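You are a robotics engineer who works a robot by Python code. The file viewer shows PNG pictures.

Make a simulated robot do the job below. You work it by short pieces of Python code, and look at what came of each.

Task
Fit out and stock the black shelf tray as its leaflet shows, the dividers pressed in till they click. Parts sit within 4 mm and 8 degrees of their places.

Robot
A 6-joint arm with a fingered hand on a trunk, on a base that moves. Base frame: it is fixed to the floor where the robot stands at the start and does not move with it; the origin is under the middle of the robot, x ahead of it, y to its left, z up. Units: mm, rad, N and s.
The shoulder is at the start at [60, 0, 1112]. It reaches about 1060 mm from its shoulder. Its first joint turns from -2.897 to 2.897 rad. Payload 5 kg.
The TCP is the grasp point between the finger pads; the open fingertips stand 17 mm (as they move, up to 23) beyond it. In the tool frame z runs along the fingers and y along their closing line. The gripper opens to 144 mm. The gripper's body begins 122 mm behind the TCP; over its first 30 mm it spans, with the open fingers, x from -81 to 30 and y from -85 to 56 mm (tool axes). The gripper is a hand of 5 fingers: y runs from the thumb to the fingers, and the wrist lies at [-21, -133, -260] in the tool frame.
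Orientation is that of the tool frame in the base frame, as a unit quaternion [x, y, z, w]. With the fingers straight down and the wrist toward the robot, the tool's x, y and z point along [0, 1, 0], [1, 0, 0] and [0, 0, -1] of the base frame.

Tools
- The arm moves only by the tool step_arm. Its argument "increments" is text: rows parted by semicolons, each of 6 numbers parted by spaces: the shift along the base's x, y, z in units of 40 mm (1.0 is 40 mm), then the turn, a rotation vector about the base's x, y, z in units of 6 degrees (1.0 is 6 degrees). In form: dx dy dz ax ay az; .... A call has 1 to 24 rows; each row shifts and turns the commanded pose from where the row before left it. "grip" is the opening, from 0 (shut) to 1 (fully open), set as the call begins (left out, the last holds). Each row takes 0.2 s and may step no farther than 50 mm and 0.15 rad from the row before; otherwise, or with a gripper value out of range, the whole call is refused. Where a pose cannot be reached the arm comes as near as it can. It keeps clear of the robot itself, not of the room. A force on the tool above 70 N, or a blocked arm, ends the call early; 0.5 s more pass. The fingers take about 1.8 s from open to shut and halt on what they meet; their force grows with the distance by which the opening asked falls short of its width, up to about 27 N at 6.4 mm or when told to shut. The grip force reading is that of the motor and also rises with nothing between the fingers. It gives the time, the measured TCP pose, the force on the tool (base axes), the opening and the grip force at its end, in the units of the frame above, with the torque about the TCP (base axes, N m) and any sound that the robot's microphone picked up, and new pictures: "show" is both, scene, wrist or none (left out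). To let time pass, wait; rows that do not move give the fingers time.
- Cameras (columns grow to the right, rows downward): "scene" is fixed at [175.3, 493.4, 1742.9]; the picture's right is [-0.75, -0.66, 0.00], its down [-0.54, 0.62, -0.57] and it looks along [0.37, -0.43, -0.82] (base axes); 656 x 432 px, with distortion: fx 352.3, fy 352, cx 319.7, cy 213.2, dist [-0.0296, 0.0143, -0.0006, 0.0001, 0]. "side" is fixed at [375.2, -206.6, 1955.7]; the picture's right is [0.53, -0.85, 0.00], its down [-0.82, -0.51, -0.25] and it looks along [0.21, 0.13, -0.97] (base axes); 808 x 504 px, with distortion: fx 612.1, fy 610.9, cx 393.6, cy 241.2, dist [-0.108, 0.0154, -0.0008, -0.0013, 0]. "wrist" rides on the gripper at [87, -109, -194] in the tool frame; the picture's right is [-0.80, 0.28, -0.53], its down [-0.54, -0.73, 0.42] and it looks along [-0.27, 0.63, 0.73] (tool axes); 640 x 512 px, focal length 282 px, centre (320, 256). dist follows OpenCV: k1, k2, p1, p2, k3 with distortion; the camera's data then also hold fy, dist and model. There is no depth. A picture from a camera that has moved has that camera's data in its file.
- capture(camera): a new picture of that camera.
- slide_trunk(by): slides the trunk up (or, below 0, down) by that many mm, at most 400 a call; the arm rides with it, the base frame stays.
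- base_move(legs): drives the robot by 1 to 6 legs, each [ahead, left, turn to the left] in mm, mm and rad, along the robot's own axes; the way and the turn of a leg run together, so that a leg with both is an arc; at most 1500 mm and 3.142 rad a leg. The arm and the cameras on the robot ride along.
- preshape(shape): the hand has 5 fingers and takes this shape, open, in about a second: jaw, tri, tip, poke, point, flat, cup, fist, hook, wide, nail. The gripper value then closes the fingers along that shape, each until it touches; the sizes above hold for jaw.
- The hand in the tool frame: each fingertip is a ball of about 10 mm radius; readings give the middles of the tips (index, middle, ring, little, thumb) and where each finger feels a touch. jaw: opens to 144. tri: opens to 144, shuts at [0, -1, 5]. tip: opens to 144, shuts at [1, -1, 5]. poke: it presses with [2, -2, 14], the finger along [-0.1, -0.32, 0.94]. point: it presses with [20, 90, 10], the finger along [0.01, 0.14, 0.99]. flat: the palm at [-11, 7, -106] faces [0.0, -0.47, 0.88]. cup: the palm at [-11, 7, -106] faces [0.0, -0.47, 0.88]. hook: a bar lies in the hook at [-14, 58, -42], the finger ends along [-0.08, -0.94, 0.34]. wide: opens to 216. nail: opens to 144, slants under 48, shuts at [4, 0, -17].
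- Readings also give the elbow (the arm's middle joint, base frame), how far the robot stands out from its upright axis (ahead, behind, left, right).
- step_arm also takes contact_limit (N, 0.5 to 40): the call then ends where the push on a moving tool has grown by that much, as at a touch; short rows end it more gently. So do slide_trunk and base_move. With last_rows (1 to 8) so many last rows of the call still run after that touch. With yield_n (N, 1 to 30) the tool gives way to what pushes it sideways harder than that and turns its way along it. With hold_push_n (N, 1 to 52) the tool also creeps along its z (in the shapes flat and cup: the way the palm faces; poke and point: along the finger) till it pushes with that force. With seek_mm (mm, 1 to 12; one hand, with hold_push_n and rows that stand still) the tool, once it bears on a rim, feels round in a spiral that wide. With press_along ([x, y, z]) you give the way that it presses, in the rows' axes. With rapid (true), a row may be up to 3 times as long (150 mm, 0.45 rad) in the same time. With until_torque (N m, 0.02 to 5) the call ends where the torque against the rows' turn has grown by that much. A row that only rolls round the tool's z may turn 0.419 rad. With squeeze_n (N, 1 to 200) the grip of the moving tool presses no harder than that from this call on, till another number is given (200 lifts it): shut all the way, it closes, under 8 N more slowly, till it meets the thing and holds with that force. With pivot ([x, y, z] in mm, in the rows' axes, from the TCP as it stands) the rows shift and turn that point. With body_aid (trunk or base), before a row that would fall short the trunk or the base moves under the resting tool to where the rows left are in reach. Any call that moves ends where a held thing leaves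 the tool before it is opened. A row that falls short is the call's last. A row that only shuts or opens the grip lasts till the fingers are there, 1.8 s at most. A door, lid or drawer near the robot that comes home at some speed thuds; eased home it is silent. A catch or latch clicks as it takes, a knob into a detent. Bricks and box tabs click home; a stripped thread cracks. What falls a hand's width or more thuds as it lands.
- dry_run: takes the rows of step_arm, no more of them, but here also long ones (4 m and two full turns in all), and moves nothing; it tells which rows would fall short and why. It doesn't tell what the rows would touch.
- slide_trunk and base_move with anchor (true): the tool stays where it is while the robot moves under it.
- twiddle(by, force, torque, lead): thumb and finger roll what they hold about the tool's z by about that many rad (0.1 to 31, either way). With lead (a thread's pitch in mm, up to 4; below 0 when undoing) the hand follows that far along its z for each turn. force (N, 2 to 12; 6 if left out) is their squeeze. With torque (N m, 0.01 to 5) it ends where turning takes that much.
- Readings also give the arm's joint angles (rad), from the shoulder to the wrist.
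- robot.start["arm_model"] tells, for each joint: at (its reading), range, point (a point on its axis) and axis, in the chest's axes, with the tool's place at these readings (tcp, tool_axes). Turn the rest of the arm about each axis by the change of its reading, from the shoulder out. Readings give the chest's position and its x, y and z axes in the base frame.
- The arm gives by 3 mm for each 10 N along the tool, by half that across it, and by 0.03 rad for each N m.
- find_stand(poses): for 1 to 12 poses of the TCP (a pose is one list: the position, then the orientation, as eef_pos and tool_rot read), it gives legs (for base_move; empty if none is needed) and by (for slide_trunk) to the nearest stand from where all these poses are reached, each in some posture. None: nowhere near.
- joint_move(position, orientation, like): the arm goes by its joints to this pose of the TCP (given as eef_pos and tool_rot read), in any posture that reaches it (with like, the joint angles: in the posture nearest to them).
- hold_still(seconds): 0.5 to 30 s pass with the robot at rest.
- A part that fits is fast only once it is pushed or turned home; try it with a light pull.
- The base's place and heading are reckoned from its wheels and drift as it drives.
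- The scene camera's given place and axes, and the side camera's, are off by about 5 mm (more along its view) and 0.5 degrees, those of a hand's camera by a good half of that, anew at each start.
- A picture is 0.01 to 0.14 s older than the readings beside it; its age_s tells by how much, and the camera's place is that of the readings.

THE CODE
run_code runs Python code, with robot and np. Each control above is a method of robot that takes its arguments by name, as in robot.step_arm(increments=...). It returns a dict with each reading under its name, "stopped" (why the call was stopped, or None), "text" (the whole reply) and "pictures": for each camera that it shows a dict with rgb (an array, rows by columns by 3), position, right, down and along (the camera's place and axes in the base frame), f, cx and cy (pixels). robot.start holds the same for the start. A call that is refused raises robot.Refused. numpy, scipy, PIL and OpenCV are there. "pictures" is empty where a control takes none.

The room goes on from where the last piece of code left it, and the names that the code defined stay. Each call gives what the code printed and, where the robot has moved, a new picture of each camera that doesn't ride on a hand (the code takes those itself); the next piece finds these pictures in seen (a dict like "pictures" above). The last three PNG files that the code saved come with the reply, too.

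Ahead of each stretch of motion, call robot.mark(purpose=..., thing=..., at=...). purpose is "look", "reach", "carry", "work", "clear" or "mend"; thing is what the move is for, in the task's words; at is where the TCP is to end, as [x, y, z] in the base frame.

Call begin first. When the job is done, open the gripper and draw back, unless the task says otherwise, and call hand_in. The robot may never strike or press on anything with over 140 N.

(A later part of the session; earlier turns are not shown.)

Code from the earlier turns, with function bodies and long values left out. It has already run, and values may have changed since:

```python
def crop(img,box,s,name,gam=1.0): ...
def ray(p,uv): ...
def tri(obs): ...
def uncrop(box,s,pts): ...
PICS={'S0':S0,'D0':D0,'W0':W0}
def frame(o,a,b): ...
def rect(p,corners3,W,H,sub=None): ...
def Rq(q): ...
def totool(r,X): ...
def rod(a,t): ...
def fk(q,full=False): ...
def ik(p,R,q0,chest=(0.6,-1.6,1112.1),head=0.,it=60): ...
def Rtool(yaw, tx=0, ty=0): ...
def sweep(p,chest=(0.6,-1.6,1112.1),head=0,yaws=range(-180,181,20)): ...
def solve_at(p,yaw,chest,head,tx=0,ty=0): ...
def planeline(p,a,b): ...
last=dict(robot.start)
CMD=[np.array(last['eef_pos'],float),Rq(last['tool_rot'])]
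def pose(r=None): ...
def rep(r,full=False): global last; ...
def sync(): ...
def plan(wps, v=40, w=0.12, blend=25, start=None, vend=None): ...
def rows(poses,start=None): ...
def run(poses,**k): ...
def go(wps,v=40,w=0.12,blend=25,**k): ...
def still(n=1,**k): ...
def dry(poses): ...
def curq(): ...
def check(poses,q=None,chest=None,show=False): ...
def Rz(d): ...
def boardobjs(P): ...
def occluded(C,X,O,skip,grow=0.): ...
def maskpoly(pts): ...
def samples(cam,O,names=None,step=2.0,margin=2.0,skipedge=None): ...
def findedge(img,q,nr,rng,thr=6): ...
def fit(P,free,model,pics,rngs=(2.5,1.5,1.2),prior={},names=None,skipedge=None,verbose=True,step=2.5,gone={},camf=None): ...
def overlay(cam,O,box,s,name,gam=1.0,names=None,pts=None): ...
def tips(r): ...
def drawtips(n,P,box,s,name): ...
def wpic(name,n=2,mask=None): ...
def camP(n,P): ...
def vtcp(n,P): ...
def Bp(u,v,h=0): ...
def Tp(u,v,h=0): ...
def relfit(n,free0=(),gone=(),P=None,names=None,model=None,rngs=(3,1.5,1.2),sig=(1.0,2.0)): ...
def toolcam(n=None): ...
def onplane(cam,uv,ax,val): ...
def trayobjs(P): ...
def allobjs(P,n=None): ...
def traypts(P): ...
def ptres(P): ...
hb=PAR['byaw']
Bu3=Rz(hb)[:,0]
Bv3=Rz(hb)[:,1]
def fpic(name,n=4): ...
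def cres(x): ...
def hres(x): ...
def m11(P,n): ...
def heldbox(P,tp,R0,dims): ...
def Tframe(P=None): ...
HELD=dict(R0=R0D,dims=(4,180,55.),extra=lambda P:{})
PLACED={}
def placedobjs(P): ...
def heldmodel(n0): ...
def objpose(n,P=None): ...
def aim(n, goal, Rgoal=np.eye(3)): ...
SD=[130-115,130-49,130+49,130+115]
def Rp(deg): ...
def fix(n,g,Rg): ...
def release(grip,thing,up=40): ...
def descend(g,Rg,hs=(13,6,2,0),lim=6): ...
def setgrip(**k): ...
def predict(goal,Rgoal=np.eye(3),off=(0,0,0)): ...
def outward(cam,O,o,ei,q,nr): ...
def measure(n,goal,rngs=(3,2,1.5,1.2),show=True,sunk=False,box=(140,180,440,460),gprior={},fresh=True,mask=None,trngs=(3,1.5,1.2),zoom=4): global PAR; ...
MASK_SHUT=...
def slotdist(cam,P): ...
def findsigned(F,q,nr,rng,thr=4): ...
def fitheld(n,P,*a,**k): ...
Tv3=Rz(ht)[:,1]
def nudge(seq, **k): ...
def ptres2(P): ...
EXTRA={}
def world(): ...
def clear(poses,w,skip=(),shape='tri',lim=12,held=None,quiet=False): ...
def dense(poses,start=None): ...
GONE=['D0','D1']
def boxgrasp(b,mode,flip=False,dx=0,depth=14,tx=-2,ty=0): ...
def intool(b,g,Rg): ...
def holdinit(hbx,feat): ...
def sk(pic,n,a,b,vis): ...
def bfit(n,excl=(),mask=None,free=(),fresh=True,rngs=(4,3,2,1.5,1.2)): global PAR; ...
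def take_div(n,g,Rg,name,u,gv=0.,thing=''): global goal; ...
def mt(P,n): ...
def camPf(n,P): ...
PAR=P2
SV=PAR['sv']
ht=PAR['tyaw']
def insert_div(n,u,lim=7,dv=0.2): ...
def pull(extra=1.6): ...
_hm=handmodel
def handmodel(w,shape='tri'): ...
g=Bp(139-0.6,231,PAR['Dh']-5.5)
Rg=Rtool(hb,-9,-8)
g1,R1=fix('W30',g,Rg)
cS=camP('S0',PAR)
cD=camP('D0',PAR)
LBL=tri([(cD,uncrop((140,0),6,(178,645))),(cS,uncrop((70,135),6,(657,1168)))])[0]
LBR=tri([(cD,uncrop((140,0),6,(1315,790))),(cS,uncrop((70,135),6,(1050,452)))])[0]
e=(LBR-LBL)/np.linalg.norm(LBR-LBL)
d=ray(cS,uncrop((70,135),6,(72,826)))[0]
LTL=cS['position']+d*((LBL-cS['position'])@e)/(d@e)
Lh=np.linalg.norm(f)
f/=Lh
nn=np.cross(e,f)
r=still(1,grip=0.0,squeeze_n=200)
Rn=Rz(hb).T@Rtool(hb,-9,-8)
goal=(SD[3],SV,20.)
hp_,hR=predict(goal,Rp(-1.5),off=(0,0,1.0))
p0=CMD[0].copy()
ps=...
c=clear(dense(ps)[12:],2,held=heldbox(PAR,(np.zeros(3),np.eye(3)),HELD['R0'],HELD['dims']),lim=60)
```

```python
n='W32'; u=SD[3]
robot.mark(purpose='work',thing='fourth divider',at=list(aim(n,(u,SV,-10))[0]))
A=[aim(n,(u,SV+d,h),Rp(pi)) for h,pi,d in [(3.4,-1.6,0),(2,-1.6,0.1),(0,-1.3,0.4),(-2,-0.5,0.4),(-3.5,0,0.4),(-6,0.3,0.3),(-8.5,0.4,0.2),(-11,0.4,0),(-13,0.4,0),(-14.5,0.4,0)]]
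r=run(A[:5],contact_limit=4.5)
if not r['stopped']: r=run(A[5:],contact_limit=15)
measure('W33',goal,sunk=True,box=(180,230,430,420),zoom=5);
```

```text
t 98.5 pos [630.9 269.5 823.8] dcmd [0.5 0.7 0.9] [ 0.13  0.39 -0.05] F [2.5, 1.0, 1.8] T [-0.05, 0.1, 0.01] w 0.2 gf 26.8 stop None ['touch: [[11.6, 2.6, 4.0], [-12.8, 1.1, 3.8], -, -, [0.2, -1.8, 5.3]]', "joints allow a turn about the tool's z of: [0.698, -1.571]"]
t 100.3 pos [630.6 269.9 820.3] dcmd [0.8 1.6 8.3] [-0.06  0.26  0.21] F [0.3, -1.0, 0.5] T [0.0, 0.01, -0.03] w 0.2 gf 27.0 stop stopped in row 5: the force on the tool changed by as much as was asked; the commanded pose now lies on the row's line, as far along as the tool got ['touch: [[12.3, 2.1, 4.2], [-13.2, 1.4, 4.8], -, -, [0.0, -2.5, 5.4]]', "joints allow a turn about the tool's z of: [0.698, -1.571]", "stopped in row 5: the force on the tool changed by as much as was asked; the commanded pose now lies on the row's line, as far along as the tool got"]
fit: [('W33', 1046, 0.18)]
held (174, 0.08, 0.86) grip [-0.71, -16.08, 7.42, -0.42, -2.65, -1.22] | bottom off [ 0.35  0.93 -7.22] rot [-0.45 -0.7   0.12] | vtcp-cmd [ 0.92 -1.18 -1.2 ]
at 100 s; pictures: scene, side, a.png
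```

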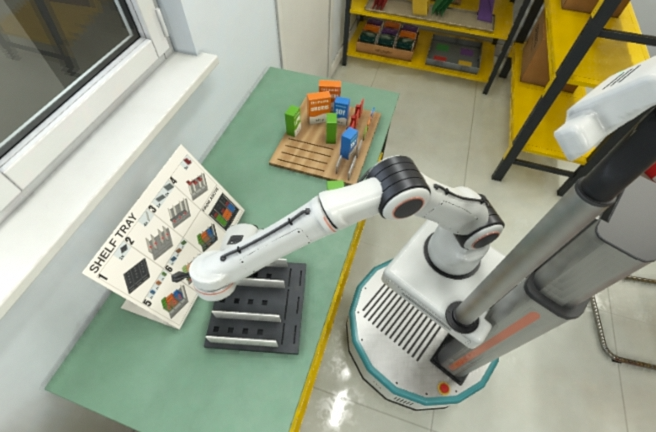

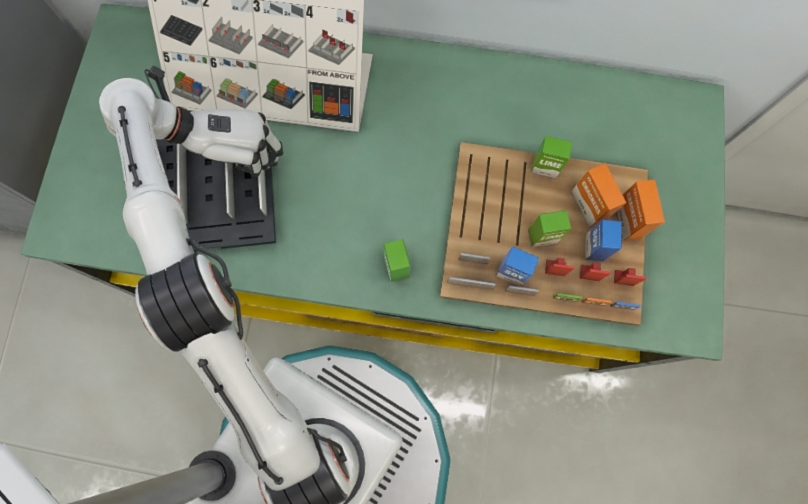

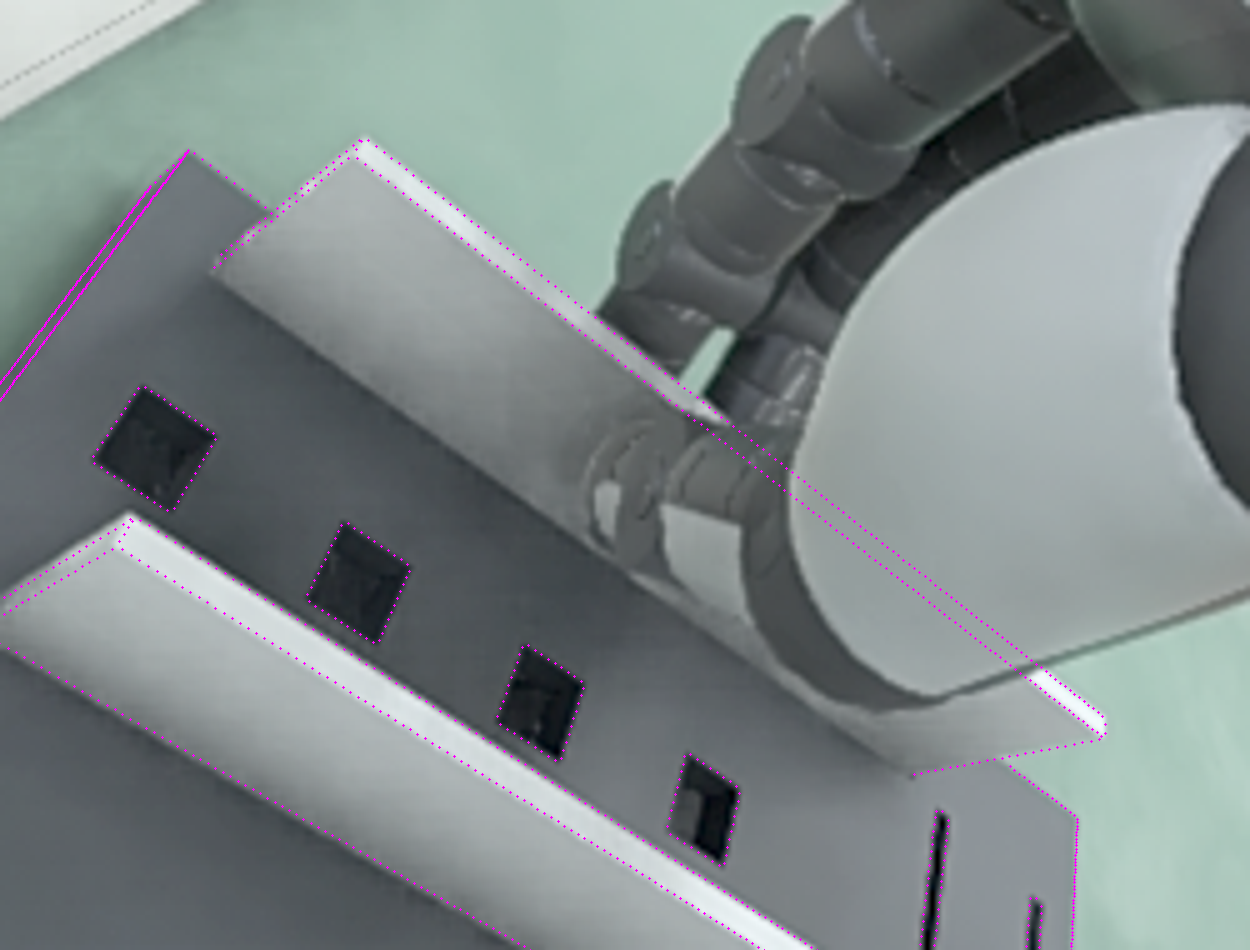

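```python
r=nudge([(0,0,-2,0.3),(0,0,-4.5,0.5),(0,0,-7,0.6),(0,0,-9,0.6),(0,0,-10.5,0.6)],contact_limit=24)
measure('W34',goal,sunk=True,box=(180,230,430,420),zoom=5,show=False);
```

```text
t 101.6 pos [632.5 269.7 815.5] dcmd [ 1.9 -0.2  5.7] [ 0.31 -0.39 -0.08] F [-5.4, -4.4, 15.5] T [-0.04, 0.11, -0.03] w 0.3 gf 26.4 stop None ['touch: [[11.8, 1.9, 3.6], [-13.2, 0.3, 3.5], -, -, [-1.2, -2.7, 4.7]]', "joints allow a turn about the tool's z of: [0.873, -1.571]", 'heard: snap']
fit: [('W34', 1021, 0.16)]
held (168, 0.07, 0.85) grip [-0.37, -16.45, 8.08, -1.28, -2.76, -1.12] | bottom off [  0.86   0.74 -10.  ] rot [-0.21 -0.87  0.14] | vtcp-cmd [ 1.   -1.14  6.19]
at 102 s; pictures: scene, side
```

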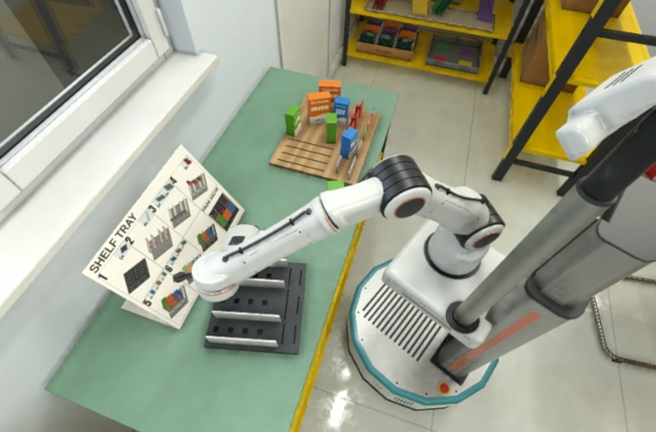

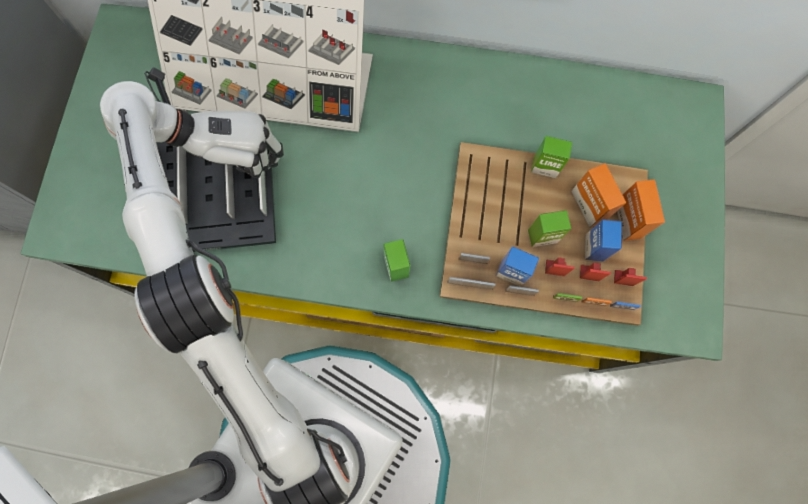

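```python
PLACED['pd3']=(SD[3],SV,4,180,45.3)
def plategrasp(k,depth=6,tx=-6,ty=0,du=0):
    c,R,h=boardobjs(PAR)[k]; return c+[0,0,h[2]-depth]+Bu3*du+Bv3*0.3,Rtool(hb+90,tx,ty)
for k in ['F0','F1','F2']:
    for ty in (0,-15,-30): print(k,ty,end=' '); clear(plategrasp(k,ty=ty),11,skip=[k])
g,Rg,a=boxgrasp('B1','w'); print(a); clear((g,Rg),67,skip=['B1'])
GONE.append('B1')
for k in ['F0','F1','F2']: print(k,end=' '); clear(plategrasp(k),11,skip=[k])
GONE.pop()
```

```text
F0 0 clearance {'F1': (10.4, 'thumb1', 0), 'B1': (-14.6, 'little1', 0)}
F0 -15 clearance {'F1': (10.1, 'thumb1', 0), 'B1': (1.7, 'littlePIP', 0)}
F0 -30 clearance {'F1': (9.1, 'thumb1', 0)}
F1 0 clearance {'F0': (3.3, 'middle1', 0), 'B1': (-5.3, 'littlePIP', 0)}
F1 -15 clearance {'F0': (4.6, 'middle0', 0), 'B1': (1.7, 'littlePIP', 0)}
F1 -30 clearance {'F0': (5.7, 'middle0', 0)}
F2 0 clearance {'B1': (-29.5, 'index1', 0)}
F2 -15 clearance {'B1': (-30.4, 'index1', 0)}
F2 -30 clearance {'B1': (-28.1, 'index1', 0)}
-82.6758618921595
clearance {}
F0 clearance {'F1': (10.4, 'thumb1', 0)}
F1 clearance {'F0': (3.3, 'middle1', 0)}
F2 clearance {}
at 102 s; pictures: none, as the robot has not moved
```

```python
ok=pull(2.2); print(ok)
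if ok:
    release(0.078,'fourth divider')
    g,Rg,a=boxgrasp('B1','w')
    robot.mark(purpose='reach',thing='soy box that blocks the front plates',at=list(g))
    ps=plan([(CMD[0]+[0,0,60],None),(Bp(-100,140,150),Rtool(-70,-4,-2)),(g+[0,0,65],Rg),(g+[0,0,34],Rg)],v=46,blend=20); check(ps); assert clear(dense(ps)[4:],60,skip=['B1'])>4
    MASK_WIDE=maskpoly([(640,265),(430,175),(395,180),(335,208),(300,255),(305,290),(325,305),(322,335),(270,355),(266,395),(300,408),(360,405),(465,352),(520,440),(600,511),(640,511)])
    run(ps,grip=0.465); bfit('W35',mask=MASK_WIDE,excl=['G3']); overlay(camP('W35',PAR),world(),(100,100,440,480),3,'a.png'); print(last['fingertips'])
```

```text
t 102.5 pos [632.4 269.4 817.3] dcmd [ 1.8 -0.5 -1.2] [ 0.08 -0.09  0.05] F [-3.4, -0.7, -2.4] T [-0.02, 0.07, 0.0] w 0.2 gf 26.9 stop None ['mean force: [-3.55, -1.17, -2.45]', 'touch: [[11.6, 1.7, 4.3], [-13.1, 0.8, 3.4], -, -, [-0.7, -3.2, 5.2]]', "joints allow a turn about the tool's z of: [0.698, -1.571]"]
rose 1.8 mean force [-3.55, -1.17, -2.45]
True
t 104.4 pos [632.6 269.3 817.4] dcmd [ 2.  -0.6 -1.1] [ 0.23 -0.16  0.05] F [0.1, 0.5, 0.5] T [0.0, 0.0, -0.02] w 11.5 gf 0.0 stop None ['mean force: [-0.49, -0.28, 0.04]', "joints allow a turn about the tool's z of: [0.698, -1.571]"]
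16 rows; max err 0.0 max dq [0.1  0.09 0.12 0.03 0.06 0.07] min|q5| 1.34 end [-0.03  0.13  1.93 -1.14  1.34  1.44]
clearance {}
t 108.3 pos [ 710.5 -278.2  905. ] dcmd [ 3.7 -0.1 -1.2] [ 0.18 -0.21 -0.1 ] F [-0.4, 0.0, 0.8] T [0.02, -0.02, -0.05] w 65.2 gf 0.1 stop None ["joints allow a turn about the tool's z of: [2.618, -1.047]"]
fit: [('W35', 977, 0.27)]
vtcp-cmd [ 3.79  0.67 -1.1 ] [ 0.22 -0.11  0.18] reading-cmd [ 3.72 -0.11 -1.24]
[[12.0, 43.2, 5.4], [-12.6, 44.3, 5.0], [-35.6, -10.1, -77.7], [-50.9, -10.7, -87.9], [-0.7, -44.1, 3.8]]
at 108 s; pictures: scene, side, a.png
```

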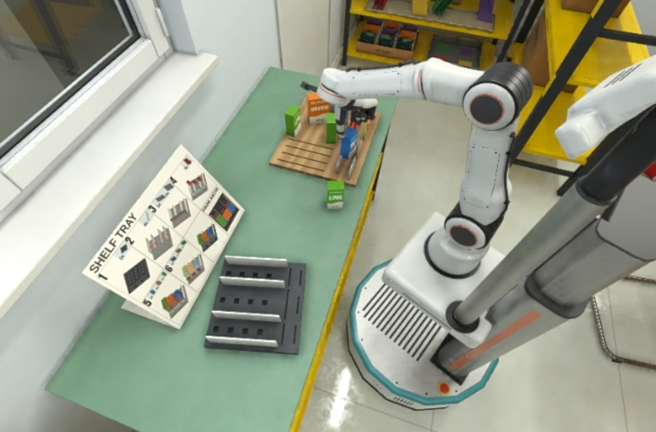

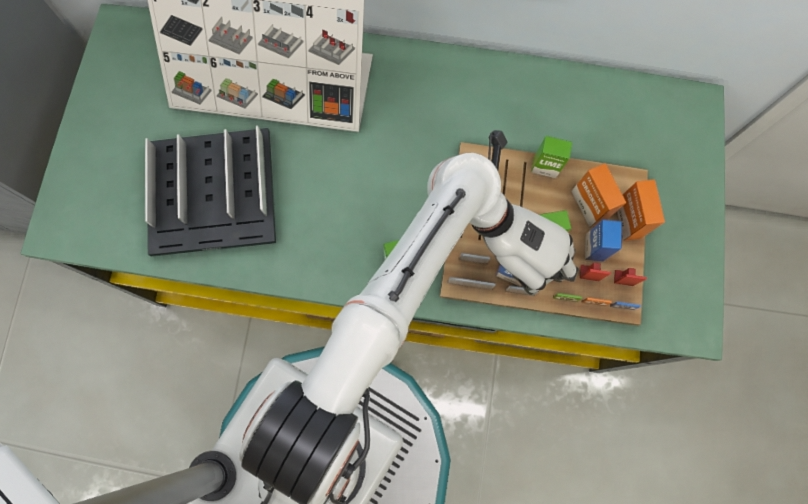

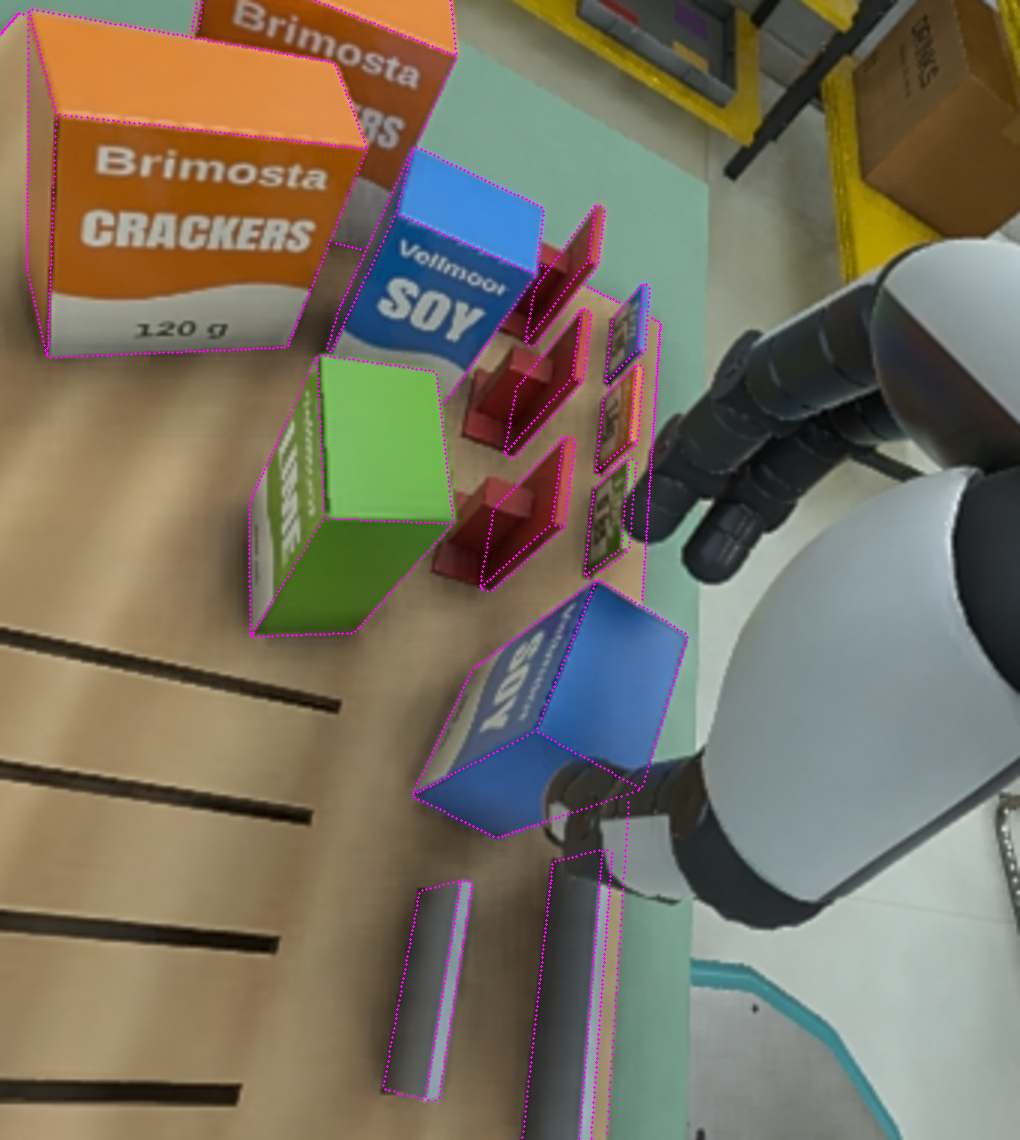

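```python
g1,R1=fix('W35',g,Rg)
descend(g1,R1,hs=(22,11,4,0),lim=5)
r=still(1,grip=0.0,squeeze_n=16); print(r['fingertips']); assert 48<r['gripper_width']<57
hbx=intool('B1',g,Rg); GONE.append('B1')
Rp_=Rtool(-70,-2); cpark=Bp(62,240,hbx[2][2]); gp=cpark-Rp_@hbx[0]
ps=plan([(g1+[0,0,50],None),(gp+[0,0,45],Rp_),(gp+[0,0,8],Rp_)],v=40,blend=16); check(ps); assert clear(dense(ps)[4:],53,held=hbx,skip=['board'])>5
robot.mark(purpose='carry',thing='soy box, set back to free the front plates',at=list(gp))
run(ps); holdinit(hbx,'blue'); wpic('W36',3,MASK_WIDE)
overlay(camP('W36',PAR),{'held':heldbox(PAR,vtcp('W36',PAR),HELD['R0'],HELD['dims'])},(180,200,420,420),4,'a.png')
crop(PICS['W35']['rgb'],(235,160,330,305),9,'b.png',0.7)
```

```text
t 110.1 pos [ 705.9 -278.5  873.4] dcmd [2.9 0.3 0.1] [ 0.39 -0.21  0.09] F [-0.7, 0.7, 0.6] T [-0.03, -0.02, 0.04] w 65.2 gf 0.1 stop None ["joints allow a turn about the tool's z of: [2.618, -0.873]"]
t 111.4 pos [ 706.  -278.6  873.5] dcmd [3.  0.2 0.2] [ 0.39 -0.21  0.09] F [0.3, 0.1, 1.1] T [0.02, 0.02, -0.01] w 52.0 gf 16.0 stop None ['mean force: [0.12, 0.01, 0.21]', 'touch: [[12.5, 25.1, 5.2], [-12.0, 25.6, 5.1], -, -, [-0.4, -29.1, 4.6]]', "joints allow a turn about the tool's z of: [2.618, -0.873]"]
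[[12.6, 34.4, 5.2], [-13.8, 33.1, 4.7], [-35.5, -9.4, -79.1], [-50.9, -10.7, -87.9], [-0.4, -38.2, 3.6]]
9 rows; max err 0.0 max dq [0.04 0.07 0.09 0.01 0.06 0.08] min|q5| 1.27 end [-0.23  0.47  1.53 -1.14  1.39  1.37]
clearance {'F2': (7.8, 'held', 0)}
t 113.7 pos [ 841.3 -144.   879.1] dcmd [ 2.9  0.4 -1.1] [ 0.15 -0.09 -0.3 ] F [-0.6, 0.0, -1.7] T [-0.04, -0.01, 0.0] w 48.5 gf 15.6 stop None ['touch: [[11.8, 25.0, 4.8], [-11.9, 24.9, 4.9], -, -, [-0.4, -29.6, 4.1]]', "joints allow a turn about the tool's z of: [1.222, -1.047]"]
at 114 s; pictures: scene, side, a.png, b.png
```

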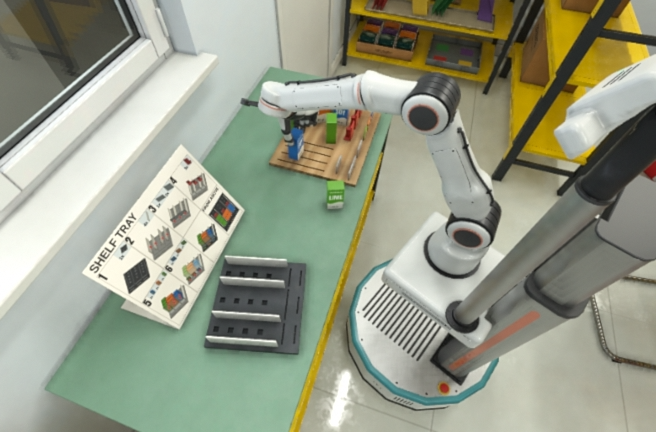

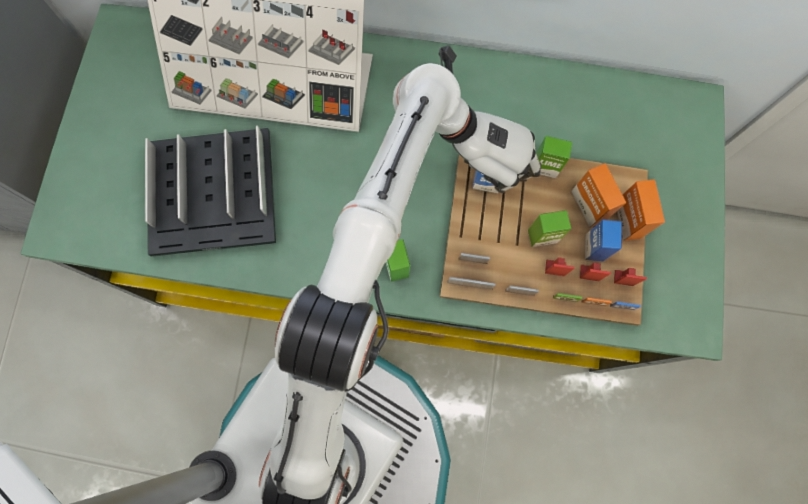

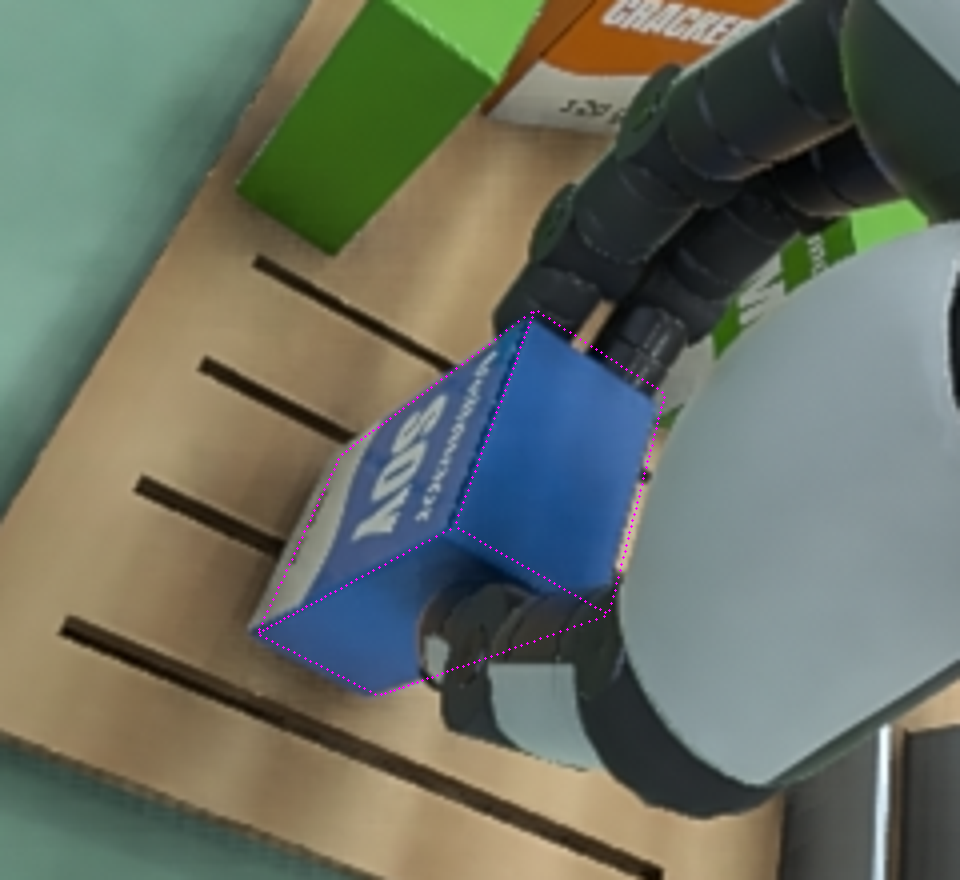

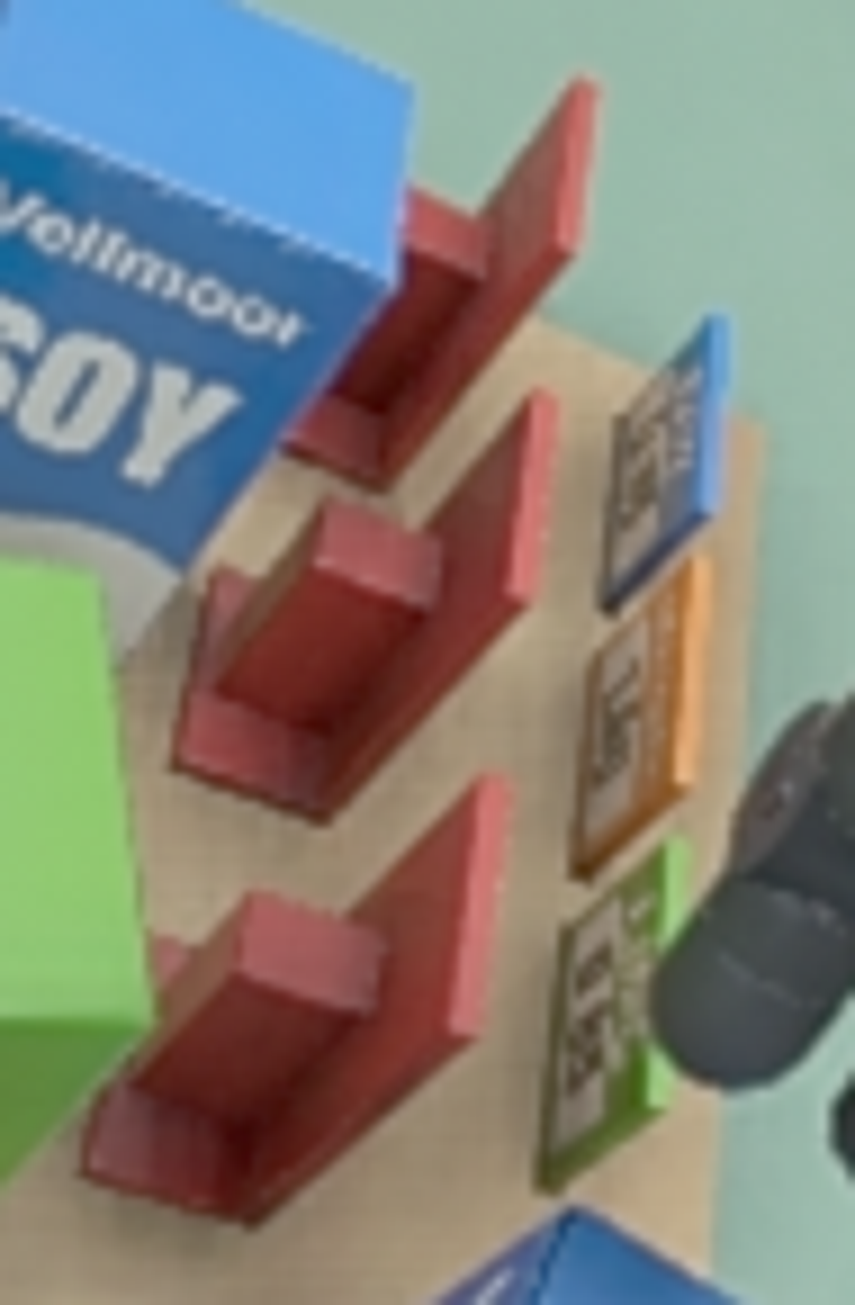

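```python
p0=CMD[0].copy()
r=run([(p0-[0,0,h],CMD[1]) for h in (4,7,9,11,13)],contact_limit=3)
pp,RR=pose(); print(pp-gp)
release(0.465,'soy box')
GONE.remove('B1'); c=pp+RR@hbx[0]+RR[:,1]*-1.5; Rb=RR@hbx[1]; PAR.update(B1x=c[0],B1y=c[1],B1a=np.degrees(np.arctan2(Rb[1,0],Rb[0,0])))
go([(CMD[0]+[0,0,36],None)],v=25)
g,Rg=plategrasp('F0',depth=7)
ps=plan([(Bp(55,110,125),Rtool(-5,-5)),(g+[0,0,55],Rg),(g+[0,0,26],Rg)],v=44,blend=18); check(ps,show=True); clear(dense(ps),30); dry(ps)
```

```text
t 115.0 pos [ 840.7 -145.   874.4] dcmd [ 2.3 -0.6  7.2] [ 0.38 -0.05 -0.07] F [-0.2, -0.1, -0.6] T [0.04, -0.01, 0.0] w 48.5 gf 16.4 stop stopped in row 4: the force on the tool changed by as much as was asked; the commanded pose now lies on the row's line, as far along as the tool got ['touch: [[11.7, 25.0, 4.8], [-12.2, 24.7, 4.7], -, -, [-0.4, -28.6, 3.8]]', "joints allow a turn about the tool's z of: [1.222, -1.047]", "stopped in row 4: the force on the tool changed by as much as was asked; the commanded pose now lies on the row's line, as far along as the tool got"]
[ 2.32 -0.56  2.16]
t 116.5 pos [ 840.7 -144.9  873.5] dcmd [ 0.   0.1 -0.9] [ 0.02 -0.11  0.  ] F [0.1, -0.1, 0.7] T [-0.02, 0.0, -0.03] w 67.5 gf 0.1 stop None ['mean force: [0.16, 0.05, -0.22]', "joints allow a turn about the tool's z of: [1.222, -1.047]"]
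t 117.6 pos [ 841.1 -145.5  907.4] dcmd [ 0.4 -0.5 -3. ] [0. 0. 0.] F [-0.4, -0.3, -0.4] T [-0.01, -0.03, 0.01] w 67.5 gf 0.1 stop None ["joints allow a turn about the tool's z of: [1.047, -1.047]"]
16 rows; max err 0.0 max dq [0.06 0.08 0.12 0.41 0.13 0.52] min|q5| 0.34 end [ 0.35  0.    2.3   0.99  0.62 -1.85]
[[-0.23  0.45  1.49 -1.14  1.44  1.31]
 [-0.22  0.4   1.56 -1.12  1.36  1.3 ]
 [-0.21  0.32  1.67 -1.1   1.23  1.28]
 [-0.19  0.25  1.78 -1.08  1.1   1.25]
 [-0.17  0.18  1.87 -1.06  0.97  1.21]
 [-0.14  0.11  1.96 -1.02  0.84  1.14]
 [-0.11  0.05  2.03 -0.96  0.72  1.05]
 [-0.06 -0.01  2.1  -0.88  0.6   0.92]
 [-0.02 -0.06  2.16 -0.73  0.48  0.73]
 [ 0.04 -0.1   2.21 -0.49  0.39  0.42]
 [ 0.1  -0.13  2.25 -0.13  0.34 -0.03]
 [ 0.16 -0.14  2.27  0.28  0.34 -0.55]
 [ 0.22 -0.13  2.29  0.6   0.4  -1.02]
 [ 0.28 -0.1   2.29  0.78  0.5  -1.37]
 [ 0.33 -0.07  2.28  0.85  0.61 -1.62]
 [ 0.35 -0.03  2.29  0.92  0.64 -1.78]
 [ 0.35  0.    2.3   0.99  0.62 -1.85]]
clearance {}
16 rows; every row is in reach
fingertips at the last pose, as now bent (base frame): [[723.0, -172.0, 834.0], [733.0, -193.0, 833.0], [685.0, -239.0, 911.0], [689.0, -255.0, 920.0], [647.0, -217.0, 825.0]]
at 118 s; pictures: scene, side
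```

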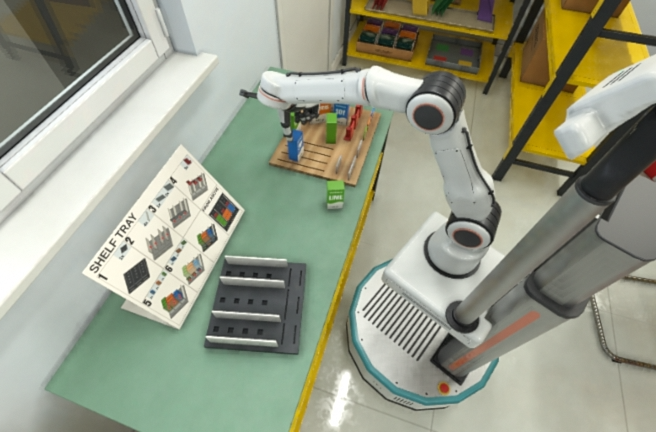

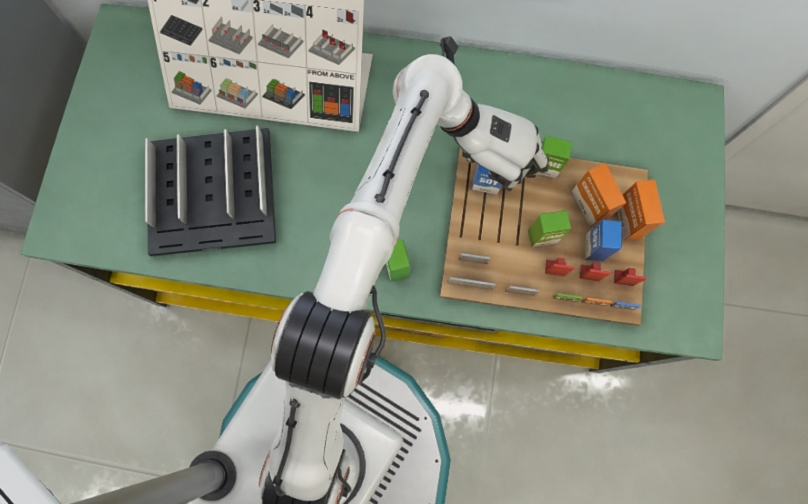

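```python
robot.mark(purpose='reach',thing='left front plate',at=list(g))
run(ps,grip=0.09); bfit('W37',excl=['B1']); overlay(camP('W37',PAR),world(),(100,100,440,480),3,'a.png'); print(last['fingertips'])
f0=Tp(48,PAR['fv'],36); Rf=Rtool(ht+90,-6)
for wp in [Bp(-110,150,100),Bp(-110,170,130)]:
    ps=plan([(g+[0,0,50],Rg),(wp,Rtool(28,-6)),(f0+[0,0,70],Rf),(f0+[0,0,25],Rf)],v=46,blend=22,start=(g,Rg)); check(ps); clear(dense(ps,(g,Rg))[6:],2,lim=40,skip=['F0'],held=(np.array([0,0,19.]),np.eye(3),np.array([28,2,25.])))
```

```text
t 121.5 pos [ 687.1 -199.9  835.8] dcmd [-1.3 -0.1  1. ] [ 0.04 -0.03 -0.03] F [0.3, 0.4, -1.1] T [0.02, 0.0, 0.02] w 12.9 gf 0.1 stop None ["joints allow a turn about the tool's z of: [0.349, -1.396]"]
fit: [('W37', 617, 0.16)]
vtcp-cmd [ 1.14 -1.24  0.15] [-0.09 -0.04  0.05] reading-cmd [-1.3  -0.14  1.02]
[[11.8, 17.5, 5.9], [-12.0, 16.1, 4.7], [-34.8, -9.6, -77.8], [-51.4, -12.7, -86.4], [-0.2, -18.4, 4.8]]
18 rows; max err 0.0 max dq [0.13 0.07 0.07 0.37 0.07 0.44] min|q5| 0.25 end [-1.31  0.09  2.19 -1.26  0.56  1.44]
clearance {'board': (32.9, 'held', 0), 'tray': (17.0, 'held', 65), 'pd0': (4.1, 'held', 61), 'pd1': (3.0, 'held', 60), 'pd2': (15.6, 'held', 43), 'pd3': (15.3, 'held', 37), 'G2': (31.5, 'thumb1', 12)}
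18 rows; max err 0.0 max dq [0.13 0.07 0.06 0.29 0.06 0.36] min|q5| 0.31 end [-1.31  0.09  2.19 -1.26  0.56  1.44]
clearance {'board': (35.5, 'held', 0), 'tray': (17.0, 'held', 65), 'pd0': (4.1, 'held', 61), 'pd1': (2.9, 'held', 60), 'pd2': (22.0, 'held', 49), 'pd3': (25.1, 'held', 43)}
at 121 s; pictures: scene, side, a.png
```

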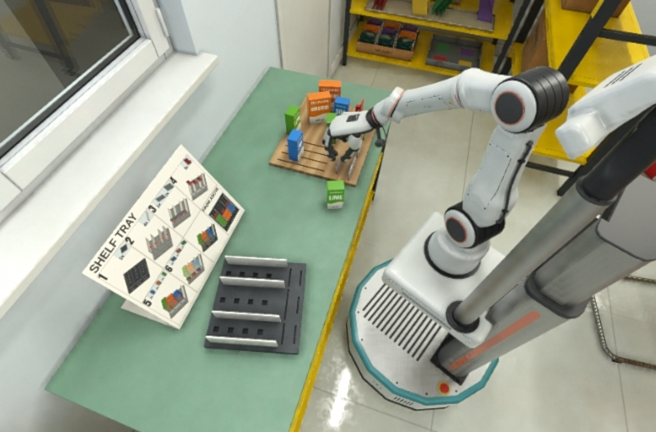

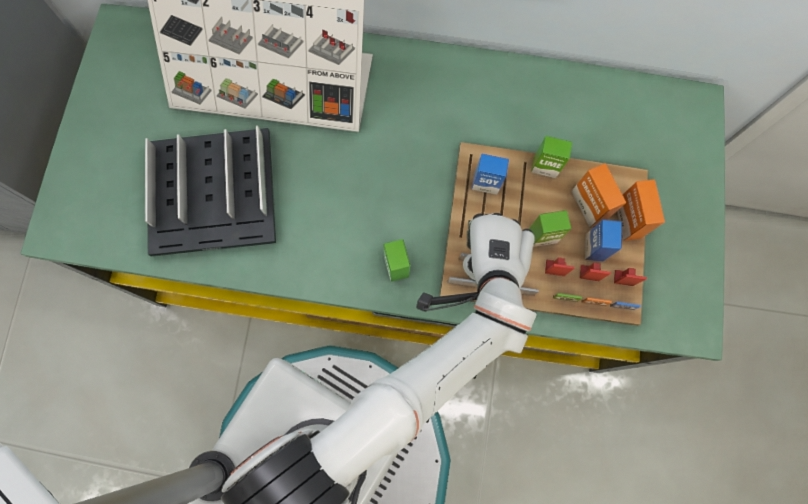

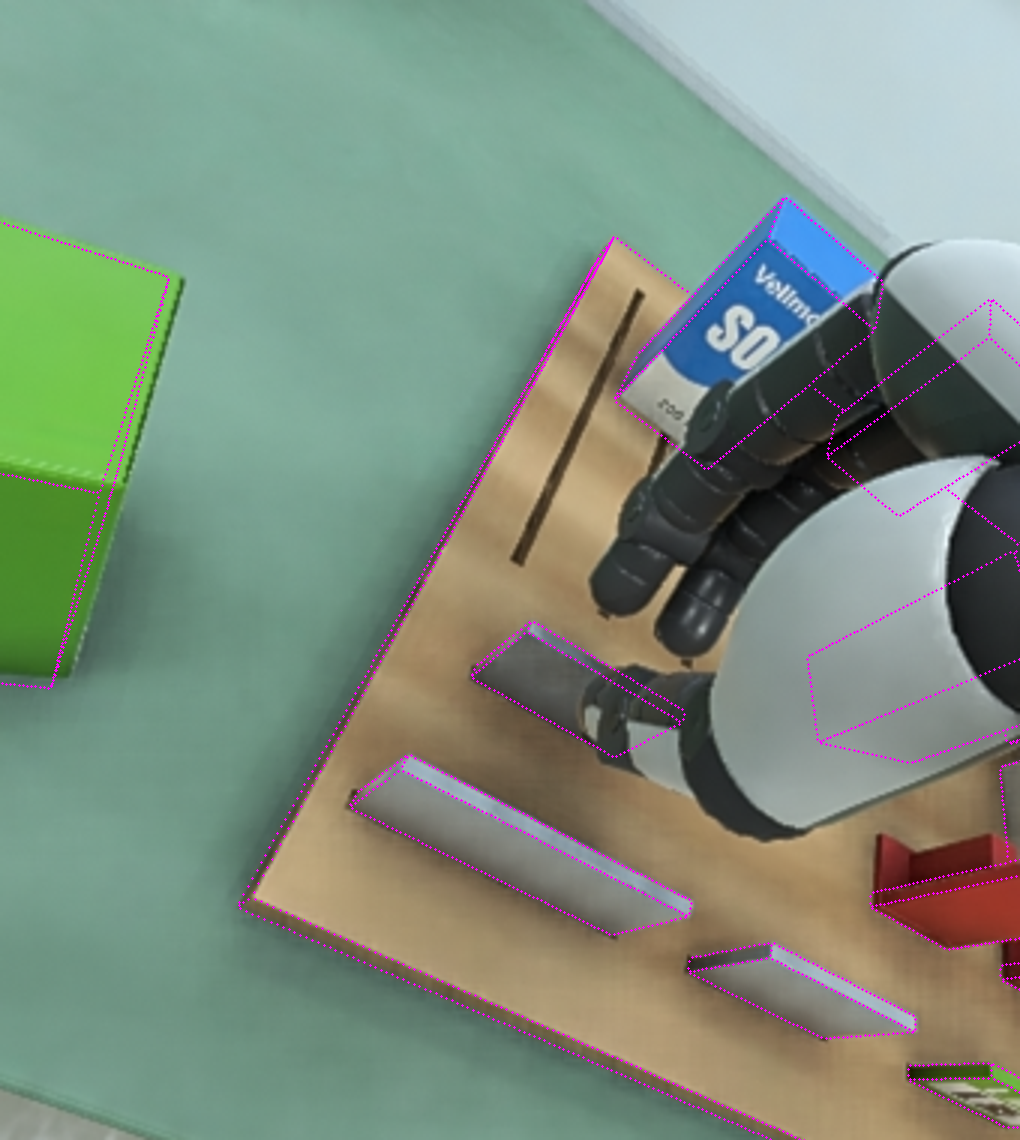

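```python
def heldgeom(): return heldbox(PAR,(np.zeros(3),np.eye(3)),HELD['R0'],HELD['dims'])
FV=PAR['fv']; LU=[48.,130.,212.]
def take_plate(n,k,u,du,thing,via):
    global goal
    g,Rg=plategrasp(k,depth=7,du=du); g1,R1=fix(n,g,Rg); descend(g1,R1,hs=(15,7,2,0),lim=5)
    r=still(1,grip=0.0,squeeze_n=200); assert r['grip_force']>15
    L=2*boardobjs(PAR)[k][2][0]; GONE.append(k); HELD.clear(); HELD.update(R0=(Rz(hb).T@Rg).T,dims=(L,4,49.))
    setgrip(gu=-du,gv=0.,gz=7.,gru=0.,grv=0.,grz=0.)
    goal=(u,FV,14.); hp_,hR=predict(goal,off=(0,0,1.0))
    robot.mark(purpose='carry',thing=thing,at=list(hp_-[0,0,24]))
    p0=CMD[0].copy(); s=(p0+[0,0,11],CMD[1])
    ps=[(p0+[0,0,4],CMD[1]),s]+plan([(p0+[0,0,62],None)]+via+[(hp_+[0,0,62]-Tv3*12,hR),(hp_,hR)],v=46,blend=20,start=s)
    check(ps); c=clear(dense(ps)[12:],2,held=heldgeom(),lim=15); assert c>4
    run(ps)
take_plate('W37','F0',LU[0],7,'left front plate',[(Bp(-110,160,120),Rtool(28,-6))])
wpic('W38',4,MASK_SHUT); fpic('S38'); fpic('D38')
crop(PICS['W38']['rgb'],(0,0,640,512),2,'a.png',0.7)
O=heldmodel('W38')(PAR,0); overlay(camP('W38',PAR),O,(230,260,370,390),9,'b.png',0.6); crop(PICS['S38']['rgb'],(240,290,320,370),10,'c.png',0.6)
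```

```text
t 123.0 pos [ 688.7 -205.   808.7] dcmd [-1.3 -0.   0.1] [ 0.23 -0.25  0.04] F [0.1, 0.8, -0.1] T [0.04, -0.01, -0.01] w 12.9 gf 0.1 stop None ["joints allow a turn about the tool's z of: [0.524, -1.396]"]
t 124.1 pos [ 688.7 -205.1  808.6] dcmd [-1.3 -0.1 -0. ] [ 0.08 -0.29 -0.03] F [-0.4, 0.5, -0.5] T [0.0, 0.01, 0.02] w 2.0 gf 26.7 stop None ['mean force: [0.03, -0.11, 0.31]', 'touch: [[13.0, 1.9, 4.2], [-12.5, 1.7, 4.2], -, -, [-0.4, -2.1, 4.4]]', "joints allow a turn about the tool's z of: [0.524, -1.396]"]
20 rows; max err 0.0 max dq [0.14 0.07 0.06 0.31 0.07 0.38] min|q5| 0.31 end [-1.3   0.09  2.21 -1.28  0.54  1.47]
clearance {'tray': (13.0, 'held', 67), 'pd0': (8.0, 'held', 67), 'pd1': (2.6, 'middle0', 67)}
Traceback (most recent call last):
  File "code67", line 16, in <module>
    take_plate('W37','F0',LU[0],7,'left front plate',[(Bp(-110,160,120),Rtool(28,-6))])
    ~~~~~~~~~~^^^^^^^^^^^^^^^^^^^^^^^^^^^^^^^^^^^^^^^^^^^^^^^^^^^^^^^^^^^^^^^^^^^^^^^^^
  File "code67", line 14, in take_plate
    check(ps); c=clear(dense(ps)[12:],2,held=heldgeom(),lim=15); assert c>4
                                                                        ^^^
AssertionError
at 124 s; pictures: scene, side
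```

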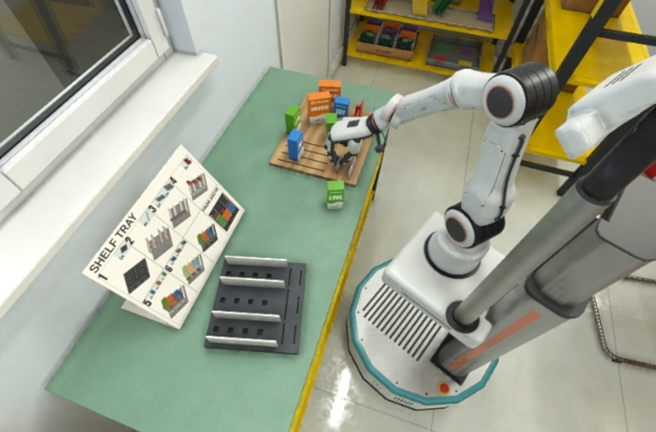

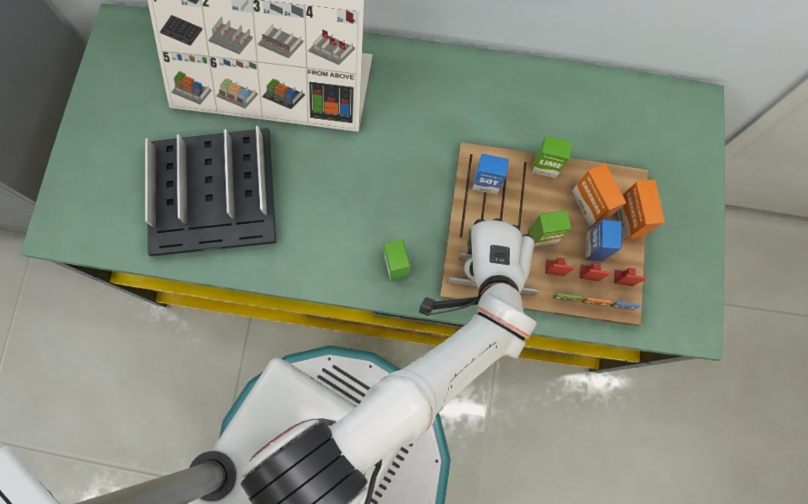

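```python
GONE.remove('F0'); p,R=bfit('W38',excl=['B1','F0'],mask=MASK_SHUT); GONE.append('F0')
c=boardobjs(PAR)['F0']; print('plate centre in tool',(c[0]+[0,0,c[2][2]]-p)@R,last['fingertips'])
overlay(camP('W38',PAR),{'F0':c},(240,270,360,370),9,'a.png',0.6)
```

```text
fit: [('W38', 457, 0.17)]
vtcp-cmd [ 0.97 -0.96 -0.67] [-0.04 -0.59  0.08] reading-cmd [-1.28 -0.12 -0.03]
plate centre in tool [ 6.65  0.65 -7.81] [[13.1, 9.4, 4.9], [-12.5, 9.3, 5.5], [-35.2, -9.7, -80.7], [-50.8, -11.4, -90.9], [-0.3, -9.8, 3.2]]
at 124 s; pictures: a.png
```

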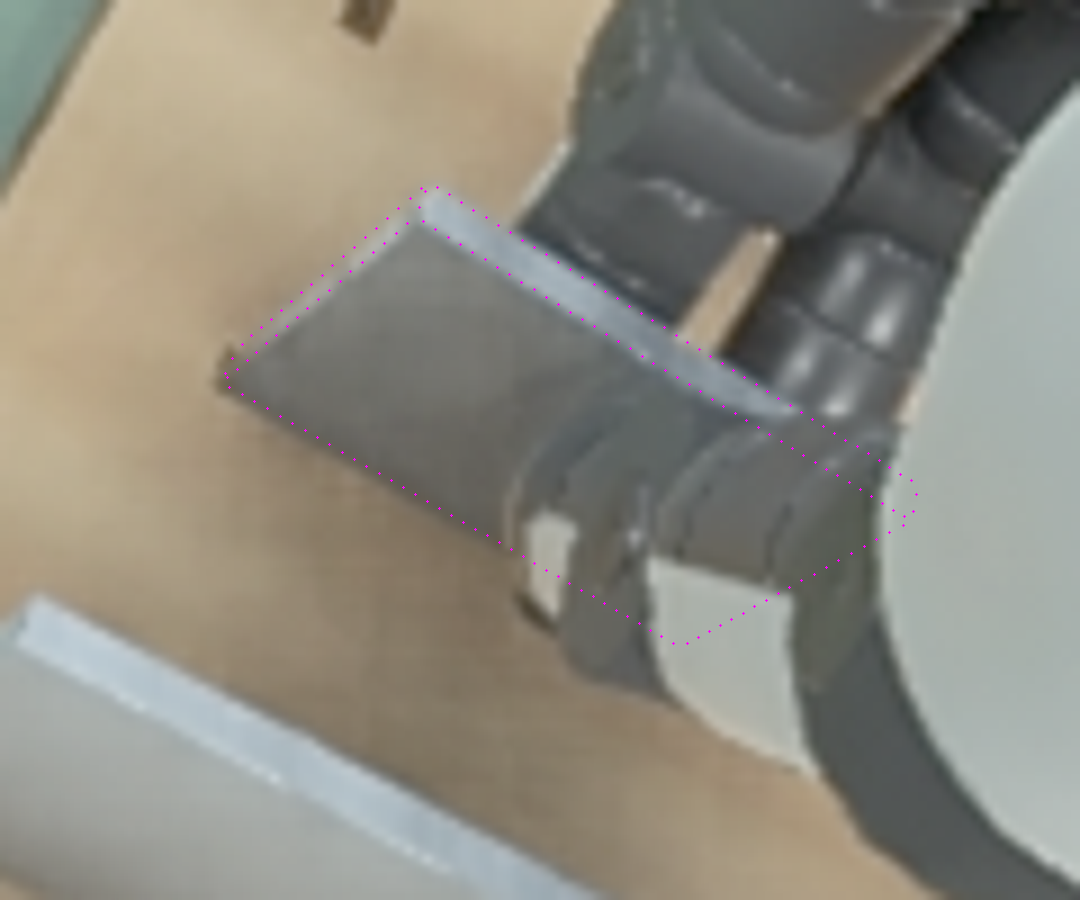

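```python
t=HELD['R0'].T@((c[0]+[0,0,c[2][2]]-p)@R); setgrip(gu=t[0],gv=t[1],gz=t[2]); print(t)
goal=(LU[0],FV,14.); hp_,hR=predict(goal,off=(0,0,1.0))
p0=CMD[0].copy(); s=(p0+[0,0,11],CMD[1])
ps=[(p0+[0,0,4],CMD[1]),s]+plan([(p0+[0,0,62],None),(Bp(-110,160,120),Rtool(28,-6)),(hp_+[0,0,62]-Tv3*12,hR),(hp_,hR)],v=46,blend=20,start=s)
run(ps)
wpic('W39',4,MASK_SHUT); fpic('S39'); fpic('D39')
crop(PICS['W39']['rgb'],(0,0,640,512),2,'a.png',0.7)
O=heldmodel('W39')(PAR,0); overlay(camP('W39',PAR),O,(230,260,370,390),9,'b.png',0.6); crop(PICS['W39']['rgb'],(230,260,370,390),9,'c.png',0.6)
```

```text
[-6.65 -0.17  7.83]
t 128.8 pos [419.7 345.9 831.9] dcmd [-3.3 -2.1 -1. ] [ 0.1  -0.05  0.32] F [0.0, -0.1, -0.3] T [0.01, 0.0, 0.01] w 0.9 gf 27.2 stop None ['touch: [[12.6, 2.8, 5.1], [-12.0, 1.7, 3.8], -, -, [-0.4, -2.9, 4.1]]', "joints allow a turn about the tool's z of: [3.316, -0.349]"]
at 129 s; pictures: scene, side, a.png, b.png, c.png
```

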